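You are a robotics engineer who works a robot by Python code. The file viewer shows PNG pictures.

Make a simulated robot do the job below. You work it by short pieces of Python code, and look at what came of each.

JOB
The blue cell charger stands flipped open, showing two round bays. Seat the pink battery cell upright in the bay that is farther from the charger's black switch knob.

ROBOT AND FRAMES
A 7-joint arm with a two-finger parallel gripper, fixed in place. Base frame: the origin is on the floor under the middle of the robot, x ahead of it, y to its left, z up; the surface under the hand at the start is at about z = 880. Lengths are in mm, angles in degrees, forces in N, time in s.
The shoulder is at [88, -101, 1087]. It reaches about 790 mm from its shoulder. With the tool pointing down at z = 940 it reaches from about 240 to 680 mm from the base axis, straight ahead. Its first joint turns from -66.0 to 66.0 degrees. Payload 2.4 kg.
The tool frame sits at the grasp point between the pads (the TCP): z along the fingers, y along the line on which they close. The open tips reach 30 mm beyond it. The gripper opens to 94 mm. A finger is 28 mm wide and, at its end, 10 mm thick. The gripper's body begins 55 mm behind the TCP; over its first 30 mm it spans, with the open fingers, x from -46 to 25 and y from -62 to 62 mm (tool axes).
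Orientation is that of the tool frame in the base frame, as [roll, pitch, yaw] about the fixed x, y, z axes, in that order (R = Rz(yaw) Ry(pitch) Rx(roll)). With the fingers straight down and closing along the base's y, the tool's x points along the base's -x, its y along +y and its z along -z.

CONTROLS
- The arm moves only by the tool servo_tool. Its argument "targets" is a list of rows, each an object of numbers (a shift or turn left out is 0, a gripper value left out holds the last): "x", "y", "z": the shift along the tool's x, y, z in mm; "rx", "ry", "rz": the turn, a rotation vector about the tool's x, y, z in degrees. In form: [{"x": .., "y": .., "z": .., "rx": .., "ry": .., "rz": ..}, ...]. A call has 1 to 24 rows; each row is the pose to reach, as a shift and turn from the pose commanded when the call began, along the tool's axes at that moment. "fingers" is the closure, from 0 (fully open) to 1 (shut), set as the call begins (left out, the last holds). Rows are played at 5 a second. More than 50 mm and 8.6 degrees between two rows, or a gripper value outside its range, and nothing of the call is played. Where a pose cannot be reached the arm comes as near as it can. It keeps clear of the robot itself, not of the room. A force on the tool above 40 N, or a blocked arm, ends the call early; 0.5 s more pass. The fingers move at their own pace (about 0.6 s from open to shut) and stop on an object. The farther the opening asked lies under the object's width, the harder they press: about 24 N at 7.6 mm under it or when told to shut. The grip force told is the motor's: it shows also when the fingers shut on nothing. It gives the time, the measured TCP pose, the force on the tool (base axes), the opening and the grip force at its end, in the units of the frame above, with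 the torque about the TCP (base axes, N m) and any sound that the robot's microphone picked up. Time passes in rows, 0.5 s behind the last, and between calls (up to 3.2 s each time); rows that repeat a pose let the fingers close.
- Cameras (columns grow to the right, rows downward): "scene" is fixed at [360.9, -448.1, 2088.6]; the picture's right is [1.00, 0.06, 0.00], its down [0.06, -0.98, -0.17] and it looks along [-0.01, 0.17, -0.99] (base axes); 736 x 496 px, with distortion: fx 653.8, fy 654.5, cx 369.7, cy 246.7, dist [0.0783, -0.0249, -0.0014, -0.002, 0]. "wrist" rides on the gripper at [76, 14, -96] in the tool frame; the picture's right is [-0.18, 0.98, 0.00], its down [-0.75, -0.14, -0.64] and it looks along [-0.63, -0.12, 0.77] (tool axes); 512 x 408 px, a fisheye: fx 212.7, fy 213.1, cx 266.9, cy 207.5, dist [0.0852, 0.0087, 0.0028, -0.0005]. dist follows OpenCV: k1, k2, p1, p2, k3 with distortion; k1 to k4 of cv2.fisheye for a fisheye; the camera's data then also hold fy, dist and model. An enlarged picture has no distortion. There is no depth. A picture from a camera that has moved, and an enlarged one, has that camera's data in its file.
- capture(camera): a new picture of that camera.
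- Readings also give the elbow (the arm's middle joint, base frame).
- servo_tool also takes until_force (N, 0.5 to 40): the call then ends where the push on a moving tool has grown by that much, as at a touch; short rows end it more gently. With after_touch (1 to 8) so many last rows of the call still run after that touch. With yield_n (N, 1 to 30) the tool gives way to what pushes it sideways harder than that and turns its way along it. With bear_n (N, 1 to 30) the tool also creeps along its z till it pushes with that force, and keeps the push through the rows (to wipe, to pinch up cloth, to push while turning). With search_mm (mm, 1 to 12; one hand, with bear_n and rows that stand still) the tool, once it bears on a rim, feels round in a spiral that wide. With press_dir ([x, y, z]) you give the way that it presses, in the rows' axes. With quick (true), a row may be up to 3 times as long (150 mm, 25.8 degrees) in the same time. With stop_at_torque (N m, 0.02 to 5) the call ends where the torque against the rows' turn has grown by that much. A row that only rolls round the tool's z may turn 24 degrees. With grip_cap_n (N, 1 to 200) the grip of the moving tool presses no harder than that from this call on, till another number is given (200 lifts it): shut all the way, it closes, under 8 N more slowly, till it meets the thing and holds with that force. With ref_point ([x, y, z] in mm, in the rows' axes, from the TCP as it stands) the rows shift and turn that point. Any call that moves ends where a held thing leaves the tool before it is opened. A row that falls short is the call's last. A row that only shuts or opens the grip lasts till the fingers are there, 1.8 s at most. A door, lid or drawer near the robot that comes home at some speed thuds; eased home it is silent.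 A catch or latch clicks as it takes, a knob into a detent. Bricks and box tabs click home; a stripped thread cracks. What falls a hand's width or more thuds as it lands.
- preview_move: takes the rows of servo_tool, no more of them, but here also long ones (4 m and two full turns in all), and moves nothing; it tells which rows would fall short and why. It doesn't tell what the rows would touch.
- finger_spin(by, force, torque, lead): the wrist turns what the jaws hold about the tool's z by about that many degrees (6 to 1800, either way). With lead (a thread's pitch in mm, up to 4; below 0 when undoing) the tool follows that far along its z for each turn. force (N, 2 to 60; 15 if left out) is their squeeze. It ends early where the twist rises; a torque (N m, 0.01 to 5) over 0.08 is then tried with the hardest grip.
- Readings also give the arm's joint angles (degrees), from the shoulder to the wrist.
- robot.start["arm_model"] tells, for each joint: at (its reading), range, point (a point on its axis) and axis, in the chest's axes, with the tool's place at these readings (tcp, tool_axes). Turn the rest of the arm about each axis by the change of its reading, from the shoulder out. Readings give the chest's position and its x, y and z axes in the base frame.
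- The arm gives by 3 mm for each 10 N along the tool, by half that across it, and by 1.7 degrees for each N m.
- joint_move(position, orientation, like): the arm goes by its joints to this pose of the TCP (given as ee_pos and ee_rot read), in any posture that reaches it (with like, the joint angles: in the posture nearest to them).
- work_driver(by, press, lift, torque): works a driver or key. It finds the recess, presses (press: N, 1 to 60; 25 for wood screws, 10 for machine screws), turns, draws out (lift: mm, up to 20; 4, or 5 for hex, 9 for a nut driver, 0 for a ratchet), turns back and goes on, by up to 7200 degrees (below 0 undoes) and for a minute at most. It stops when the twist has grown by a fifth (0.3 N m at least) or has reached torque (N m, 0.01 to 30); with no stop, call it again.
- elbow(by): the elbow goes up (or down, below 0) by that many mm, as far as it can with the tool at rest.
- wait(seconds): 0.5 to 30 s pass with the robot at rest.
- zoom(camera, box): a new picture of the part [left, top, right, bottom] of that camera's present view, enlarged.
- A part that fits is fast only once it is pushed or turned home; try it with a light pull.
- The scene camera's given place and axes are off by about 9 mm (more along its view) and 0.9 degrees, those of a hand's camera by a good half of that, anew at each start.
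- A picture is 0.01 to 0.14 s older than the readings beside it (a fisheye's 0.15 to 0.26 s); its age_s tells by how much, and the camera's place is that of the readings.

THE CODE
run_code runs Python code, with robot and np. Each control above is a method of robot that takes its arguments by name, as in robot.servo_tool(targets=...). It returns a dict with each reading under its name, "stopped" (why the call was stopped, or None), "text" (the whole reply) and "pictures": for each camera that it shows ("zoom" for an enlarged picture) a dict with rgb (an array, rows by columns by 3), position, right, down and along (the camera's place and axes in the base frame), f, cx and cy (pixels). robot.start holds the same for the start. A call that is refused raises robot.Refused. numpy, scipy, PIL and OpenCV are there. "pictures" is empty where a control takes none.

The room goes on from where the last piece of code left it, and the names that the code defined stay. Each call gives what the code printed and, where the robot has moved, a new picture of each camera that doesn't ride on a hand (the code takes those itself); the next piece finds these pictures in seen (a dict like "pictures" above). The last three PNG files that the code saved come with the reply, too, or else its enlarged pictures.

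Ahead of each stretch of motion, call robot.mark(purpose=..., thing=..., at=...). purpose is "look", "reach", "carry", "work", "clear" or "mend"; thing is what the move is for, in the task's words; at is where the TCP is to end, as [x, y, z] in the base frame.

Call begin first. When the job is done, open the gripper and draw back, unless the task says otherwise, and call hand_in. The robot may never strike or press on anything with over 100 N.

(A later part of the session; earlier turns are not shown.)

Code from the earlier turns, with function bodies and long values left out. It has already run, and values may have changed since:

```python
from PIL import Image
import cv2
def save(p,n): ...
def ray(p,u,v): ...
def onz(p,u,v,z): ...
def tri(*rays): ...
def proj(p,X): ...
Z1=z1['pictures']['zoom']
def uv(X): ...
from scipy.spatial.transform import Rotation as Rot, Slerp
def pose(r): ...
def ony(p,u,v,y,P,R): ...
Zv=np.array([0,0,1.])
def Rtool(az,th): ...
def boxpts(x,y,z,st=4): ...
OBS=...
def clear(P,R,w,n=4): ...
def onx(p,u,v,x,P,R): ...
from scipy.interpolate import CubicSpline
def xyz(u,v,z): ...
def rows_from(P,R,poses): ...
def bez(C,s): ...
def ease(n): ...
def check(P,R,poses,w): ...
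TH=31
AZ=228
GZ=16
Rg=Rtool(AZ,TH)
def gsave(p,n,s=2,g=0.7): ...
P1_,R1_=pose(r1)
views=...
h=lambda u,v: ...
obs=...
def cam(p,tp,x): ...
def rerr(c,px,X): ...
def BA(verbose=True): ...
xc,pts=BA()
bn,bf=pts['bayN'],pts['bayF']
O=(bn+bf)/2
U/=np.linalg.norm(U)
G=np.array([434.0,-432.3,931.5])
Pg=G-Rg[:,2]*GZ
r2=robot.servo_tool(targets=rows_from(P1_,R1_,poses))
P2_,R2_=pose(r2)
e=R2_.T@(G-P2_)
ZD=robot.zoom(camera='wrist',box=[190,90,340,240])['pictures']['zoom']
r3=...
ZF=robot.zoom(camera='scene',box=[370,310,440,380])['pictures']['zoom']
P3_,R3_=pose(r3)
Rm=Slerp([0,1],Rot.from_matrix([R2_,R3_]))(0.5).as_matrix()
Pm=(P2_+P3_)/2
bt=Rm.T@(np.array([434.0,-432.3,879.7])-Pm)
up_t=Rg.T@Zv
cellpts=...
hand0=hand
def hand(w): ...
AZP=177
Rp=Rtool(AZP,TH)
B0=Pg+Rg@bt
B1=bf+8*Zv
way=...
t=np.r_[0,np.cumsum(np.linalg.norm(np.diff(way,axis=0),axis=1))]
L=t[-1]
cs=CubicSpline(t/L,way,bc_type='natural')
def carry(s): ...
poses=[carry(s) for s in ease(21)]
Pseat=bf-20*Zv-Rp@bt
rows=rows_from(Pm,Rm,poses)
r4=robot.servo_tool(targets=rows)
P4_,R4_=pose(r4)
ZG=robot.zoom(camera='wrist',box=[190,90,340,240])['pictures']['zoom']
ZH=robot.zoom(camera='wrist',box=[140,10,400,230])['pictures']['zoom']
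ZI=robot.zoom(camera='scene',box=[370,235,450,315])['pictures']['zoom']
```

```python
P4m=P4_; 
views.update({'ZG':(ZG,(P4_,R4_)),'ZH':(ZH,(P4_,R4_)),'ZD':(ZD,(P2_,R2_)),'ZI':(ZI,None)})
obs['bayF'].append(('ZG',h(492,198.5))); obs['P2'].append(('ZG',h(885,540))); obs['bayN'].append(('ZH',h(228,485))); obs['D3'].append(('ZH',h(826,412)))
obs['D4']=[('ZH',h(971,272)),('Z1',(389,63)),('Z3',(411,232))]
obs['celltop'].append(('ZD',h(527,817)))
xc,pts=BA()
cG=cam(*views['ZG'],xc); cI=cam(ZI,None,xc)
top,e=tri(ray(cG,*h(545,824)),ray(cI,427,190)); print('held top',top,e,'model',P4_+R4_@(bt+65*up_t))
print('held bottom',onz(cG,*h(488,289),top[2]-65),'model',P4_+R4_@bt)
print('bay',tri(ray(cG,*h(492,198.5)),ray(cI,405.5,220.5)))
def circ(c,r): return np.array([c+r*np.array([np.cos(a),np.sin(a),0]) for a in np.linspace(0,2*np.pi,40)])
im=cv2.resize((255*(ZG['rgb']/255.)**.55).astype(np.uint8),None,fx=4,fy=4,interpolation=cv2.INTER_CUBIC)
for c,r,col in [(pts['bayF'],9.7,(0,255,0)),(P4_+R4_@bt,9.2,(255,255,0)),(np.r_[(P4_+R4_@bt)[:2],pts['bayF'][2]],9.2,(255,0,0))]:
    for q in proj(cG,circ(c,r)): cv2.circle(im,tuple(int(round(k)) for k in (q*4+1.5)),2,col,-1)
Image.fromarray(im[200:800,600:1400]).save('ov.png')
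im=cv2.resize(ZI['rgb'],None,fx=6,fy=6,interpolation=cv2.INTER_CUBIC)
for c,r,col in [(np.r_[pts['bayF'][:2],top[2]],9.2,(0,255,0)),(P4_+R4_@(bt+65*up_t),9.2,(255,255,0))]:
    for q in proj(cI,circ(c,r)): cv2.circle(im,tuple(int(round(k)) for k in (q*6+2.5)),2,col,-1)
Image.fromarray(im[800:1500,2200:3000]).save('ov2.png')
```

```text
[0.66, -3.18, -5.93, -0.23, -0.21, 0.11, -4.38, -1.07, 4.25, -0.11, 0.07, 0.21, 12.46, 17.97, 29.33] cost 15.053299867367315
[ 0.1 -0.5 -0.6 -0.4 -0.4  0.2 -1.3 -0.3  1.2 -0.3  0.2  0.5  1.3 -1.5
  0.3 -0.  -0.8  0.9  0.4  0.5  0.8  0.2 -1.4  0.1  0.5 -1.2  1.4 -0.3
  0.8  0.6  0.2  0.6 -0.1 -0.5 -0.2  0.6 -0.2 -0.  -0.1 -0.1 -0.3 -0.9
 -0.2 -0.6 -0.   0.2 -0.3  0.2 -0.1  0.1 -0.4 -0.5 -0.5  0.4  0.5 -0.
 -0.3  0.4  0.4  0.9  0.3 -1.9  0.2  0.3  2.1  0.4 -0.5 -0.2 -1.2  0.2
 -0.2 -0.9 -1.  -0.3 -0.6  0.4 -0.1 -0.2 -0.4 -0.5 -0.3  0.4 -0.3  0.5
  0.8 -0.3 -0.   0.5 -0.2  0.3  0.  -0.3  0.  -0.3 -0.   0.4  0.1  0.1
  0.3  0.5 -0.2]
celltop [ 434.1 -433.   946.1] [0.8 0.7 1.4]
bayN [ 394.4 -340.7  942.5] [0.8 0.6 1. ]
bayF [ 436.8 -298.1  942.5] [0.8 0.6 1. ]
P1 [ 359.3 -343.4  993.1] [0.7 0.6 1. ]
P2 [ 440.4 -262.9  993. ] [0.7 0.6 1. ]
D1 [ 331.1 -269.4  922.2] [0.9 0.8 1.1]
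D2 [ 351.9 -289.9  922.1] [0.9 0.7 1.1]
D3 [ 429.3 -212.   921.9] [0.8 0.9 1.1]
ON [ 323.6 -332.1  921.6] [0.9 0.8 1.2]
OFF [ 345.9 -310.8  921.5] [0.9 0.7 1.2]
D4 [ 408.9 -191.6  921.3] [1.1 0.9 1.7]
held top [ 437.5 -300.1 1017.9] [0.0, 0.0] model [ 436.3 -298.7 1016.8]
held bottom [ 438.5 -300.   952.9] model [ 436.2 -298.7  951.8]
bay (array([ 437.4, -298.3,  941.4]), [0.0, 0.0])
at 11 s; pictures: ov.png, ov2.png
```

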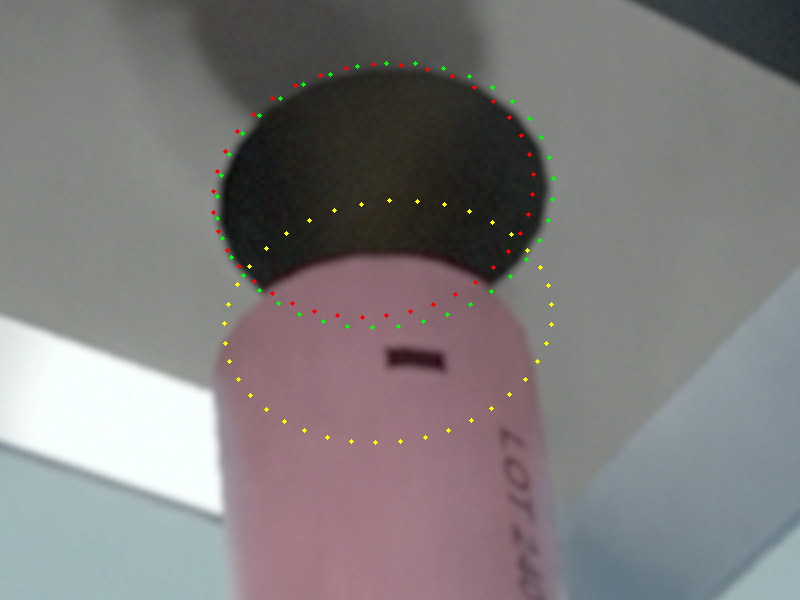

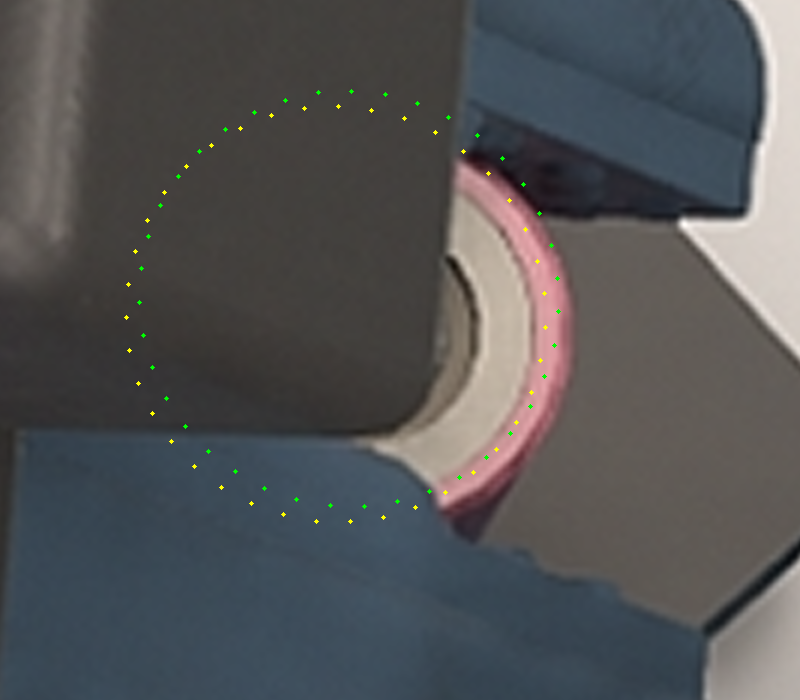

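```python
off=np.array([-0.8,1.6,0])
dz=[3,6,8.5,10.5,12,13.5,15.5,18.5,22,25,27.5,29.5,31,32.5,34,35.5,37]
rows=[]
for i,d in enumerate(dz):
    s=Rp.T@(off*min(1,(i+1)/2)-d*Zv); rows.append(dict(x=float(s[0]),y=float(s[1]),z=float(s[2])))
robot.mark(purpose='carry',thing='pink battery cell',at=[float(x) for x in P4_+off-32*Zv])
r5=robot.servo_tool(targets=rows,until_force=5); print(r5['text'],r5['stopped'])
P5_,R5_=pose(r5); print(P5_-P4_)
ZJ=robot.zoom(camera='wrist',box=[190,90,340,240])['pictures']['zoom']; gsave(ZJ,'zj.png',g=0.55)
ZK=robot.zoom(camera='scene',box=[370,235,450,315])['pictures']['zoom']; save(ZK,'zk.png')
```

```text
time_s: 14.3
ee_pos: [426.6, -295.8, 985.6]
ee_rot: [180.0, 31.0, 176.9]
force: [0.5, 0.2, -0.2]
moment: [-0.03, -0.03, 0.02]
width: 17.3
finger_force: 24.0
joint angles: [26.9, 21.2, 25.2, 123.7, 70.2, 22.8, -109.3]
elbow: [216.4, -173.2, 1371.1]
joints allow a turn about the tool's z of: [280.0, -60.0]
chest position: [0.2, 0.2, 1119.4]
chest axes: [[1.0, 0.0, 0.0], [0.0, 1.0, 0.0], [0.0, 0.0, 1.0]]
stopped in row 16: the force on the tool changed by as much as was asked; the commanded pose now lies on the row's line, as far along as the tool got stopped in row 16: the force on the tool changed by as much as was asked; the commanded pose now lies on the row's line, as far along as the tool got
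[ -2.4   2.5 -32.2]
at 14 s; pictures: scene, zj.png, zk.png
```

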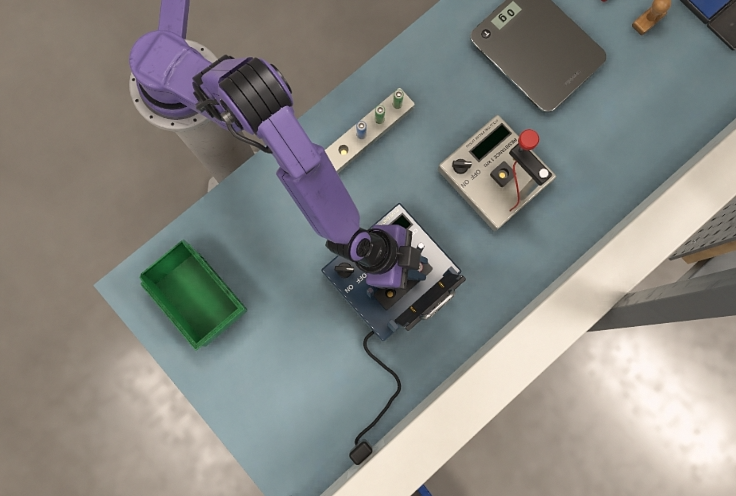

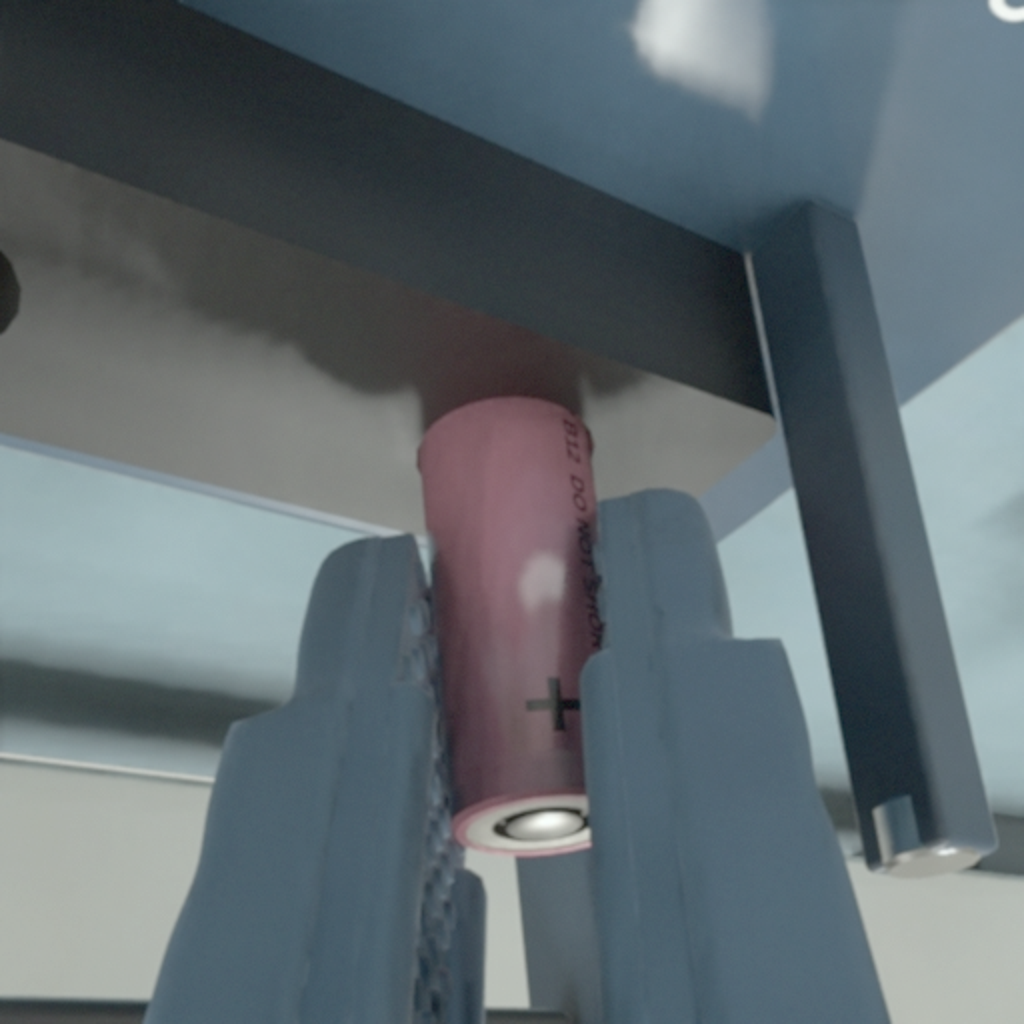

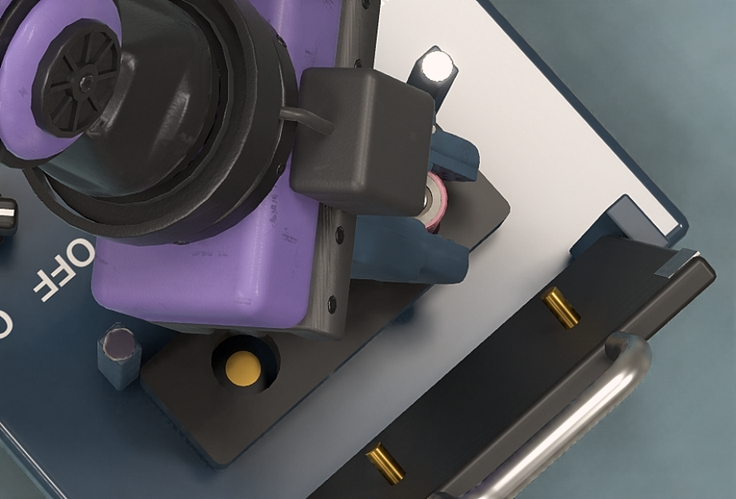

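```python
Pend=P5_+np.array([-70,4,130.])
poses=[(bez([P5_,P5_+np.array([-8,0.4,60.]),Pend],s),R5_) for s in ease(8)]
print(clear(P5_,R5_,25)); check(P5_,R5_,poses,25)
robot.mark(purpose='clear',thing='pink battery cell',at=[float(x) for x in Pend])
r6=robot.servo_tool(targets=[{}],fingers=1-24/94); print(r6['text'],r6['stopped'])
if r6['stopped'] is None and r6['width']>21 and np.linalg.norm(r6['force'])<3:
    r7=robot.servo_tool(targets=rows_from(P5_,R5_,poses)); print(r7['text'],r7['stopped'])
ZL=robot.zoom(camera='wrist',box=[150,30,370,230])['pictures']['zoom']; gsave(ZL,'zl.png',g=0.7)
ZM=robot.zoom(camera='scene',box=[310,190,480,370])['pictures']['zoom']; save(ZM,'zm.png')
```

```text
[(0.0, 'cell', 'base'), (0.0, 'cell', 'block'), (0.0, 'f+', 'P2'), (4.4, 'tip+', 'P2')]
[ 23.7  -9.9 994.3] 8.8 0.0 [(0.0, 'cell', 'block'), (0.0, 'f+', 'P2')]
[  21.3  -12.6 1008.6] 14.8 0.0 [(0.0, 'cell', 'block'), (4.4, 'tip+', 'P2')]
[  17.   -17.5 1027.2] 19.7 0.0 [(10.3, 'tip+', 'P2'), (16.2, 'cell', 'block')]
[  10.3  -25.  1048.1] 23.2 0.0 [(28.5, 'cell', 'P2'), (29.8, 'tip-', 'lidlo')]
[   1.8  -34.6 1069.6] 25.0 0.0 [(38.1, 'cell', 'P2'), (41.0, 'tip-', 'lidlo')]
[  -7.6  -45.2 1089.5] 24.4 0.0 [(51.3, 'cell', 'P1'), (55.9, 'cell', 'P2')]
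[ -16.1  -54.9 1105.6] 20.7 0.0 [(58.8, 'cell', 'P1'), (68.8, 'tip-', 'lidhi')]
[ -21.8  -61.4 1115.6] 13.2 0.0 [(66.0, 'cell', 'P1'), (76.2, 'tip-', 'lidhi')]
time_s: 15.0
ee_pos: [426.5, -295.3, 985.5]
ee_rot: [180.0, 31.0, 176.9]
force: [0.3, -0.1, 1.1]
mean force: [0.08, -0.35, 0.2]
moment: [0.0, 0.04, 0.04]
width: 24.4
finger_force: 0.1
joint angles: [26.8, 21.3, 25.1, 123.8, 70.3, 22.8, -109.4]
elbow: [217.6, -169.6, 1373.7]
joints allow a turn about the tool's z of: [280.0, -60.0]
chest position: [0.2, 0.2, 1119.4]
chest axes: [[1.0, 0.0, 0.0], [0.0, 1.0, 0.0], [0.0, 0.0, 1.0]] None
time_s: 17.0
ee_pos: [357.3, -292.3, 1116.5]
ee_rot: [180.0, 31.0, 176.9]
force: [1.0, 0.3, 0.1]
moment: [-0.01, 0.0, 0.05]
width: 24.4
finger_force: 0.2
joint angles: [32.3, 24.3, -1.5, 124.9, 37.2, 43.2, -78.0]
elbow: [125.1, -87.6, 1411.1]
joints allow a turn about the tool's z of: [250.0, -110.0]
chest position: [0.2, 0.2, 1119.4]
chest axes: [[1.0, 0.0, 0.0], [0.0, 1.0, 0.0], [0.0, 0.0, 1.0]] None
at 17 s; pictures: scene, zl.png, zm.png
```

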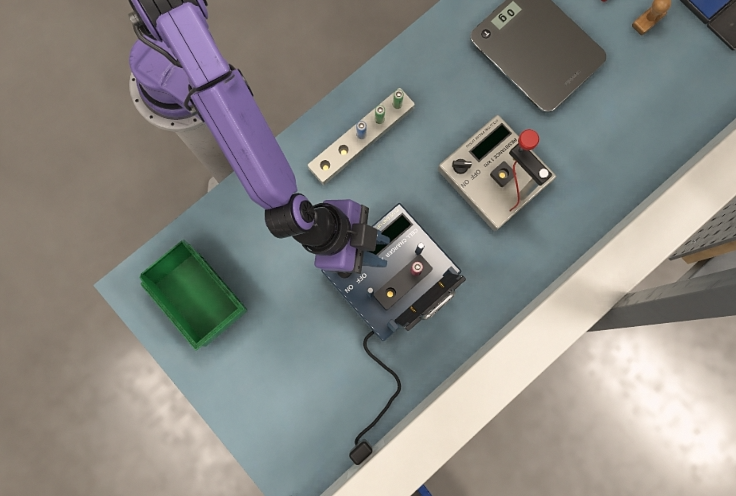

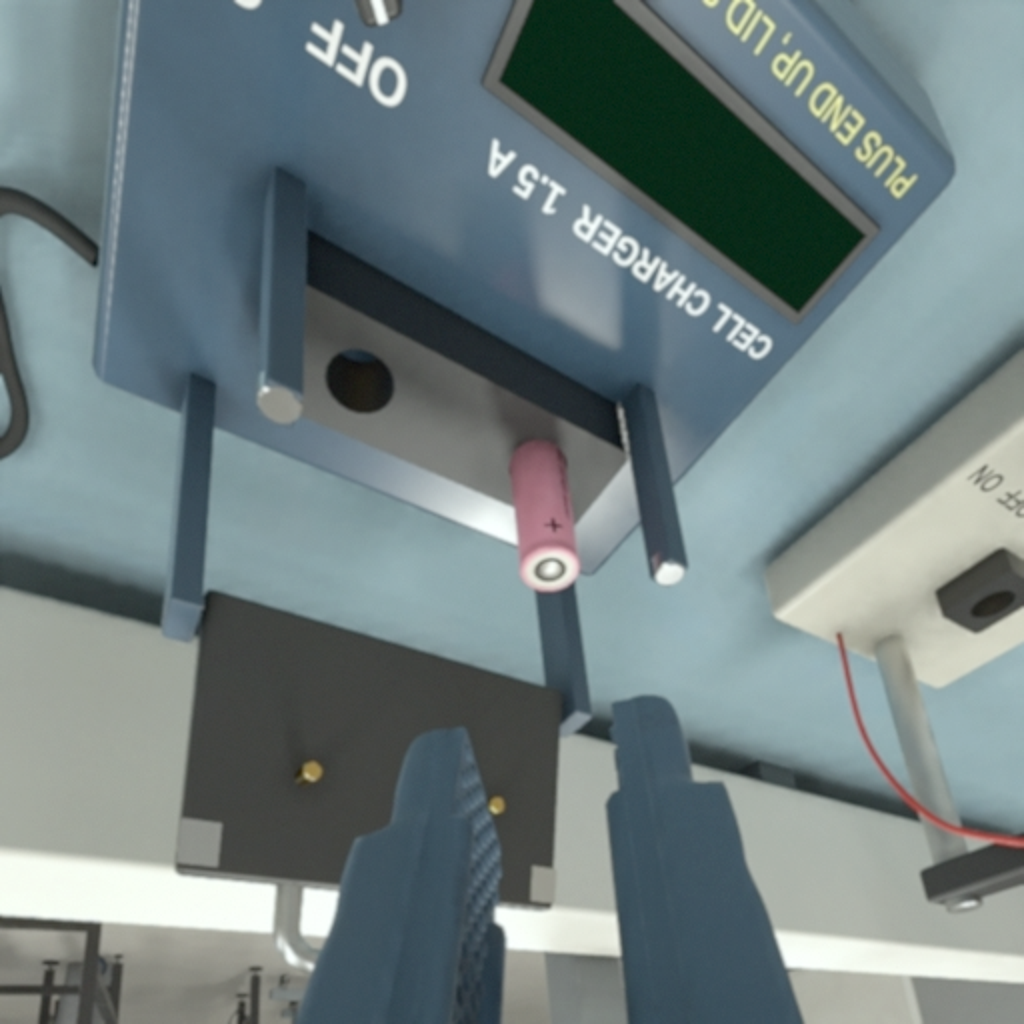

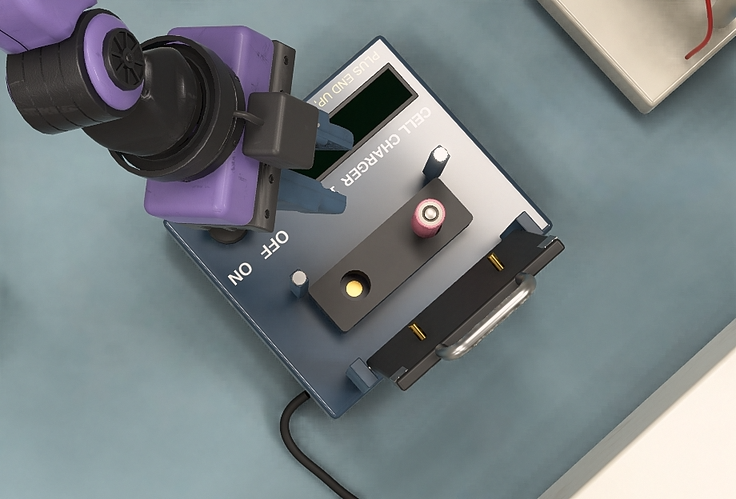

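```python
P7_,R7_=pose(r7); cL=cam(ZL,(P7_,R7_),xc); cM=cam(ZM,None,xc)
t_,e=tri(ray(cL,*h(550,568)),ray(cM,431,213)); p2,_=tri(ray(cL,*h(669,573)),ray(cM,441,153)); b1,_=tri(ray(cL,*h(360,381)),ray(cM,355,284))
print('cell top',t_,e,'post',p2,'near rim',b1,'bay',pts['bayF'],'stands out',t_[2]-b1[2])
a=cv2.cvtColor(Z1['rgb'],cv2.COLOR_RGB2GRAY)[245:415,230:570].astype(np.float32); b=cv2.cvtColor(ZM['rgb'],cv2.COLOR_RGB2GRAY)[245:415,230:570].astype(np.float32)
print('charger shift px',cv2.phaseCorrelate(a,b))
```

```text
cell top [ 436.8 -298.1  985.6] [0.2, 0.2] post [ 440.4 -262.4  994.9] near rim [ 394.1 -340.5  942.9] bay [ 436.8 -298.1  942.5] stands out 42.65975911339194
charger shift px ((0.007242952591809626, -0.0018449672162006436), 0.9565810214148628)
at 17 s; pictures: none, as the robot has not moved
```

Request:
hand_in()

```text
Handed in.
```

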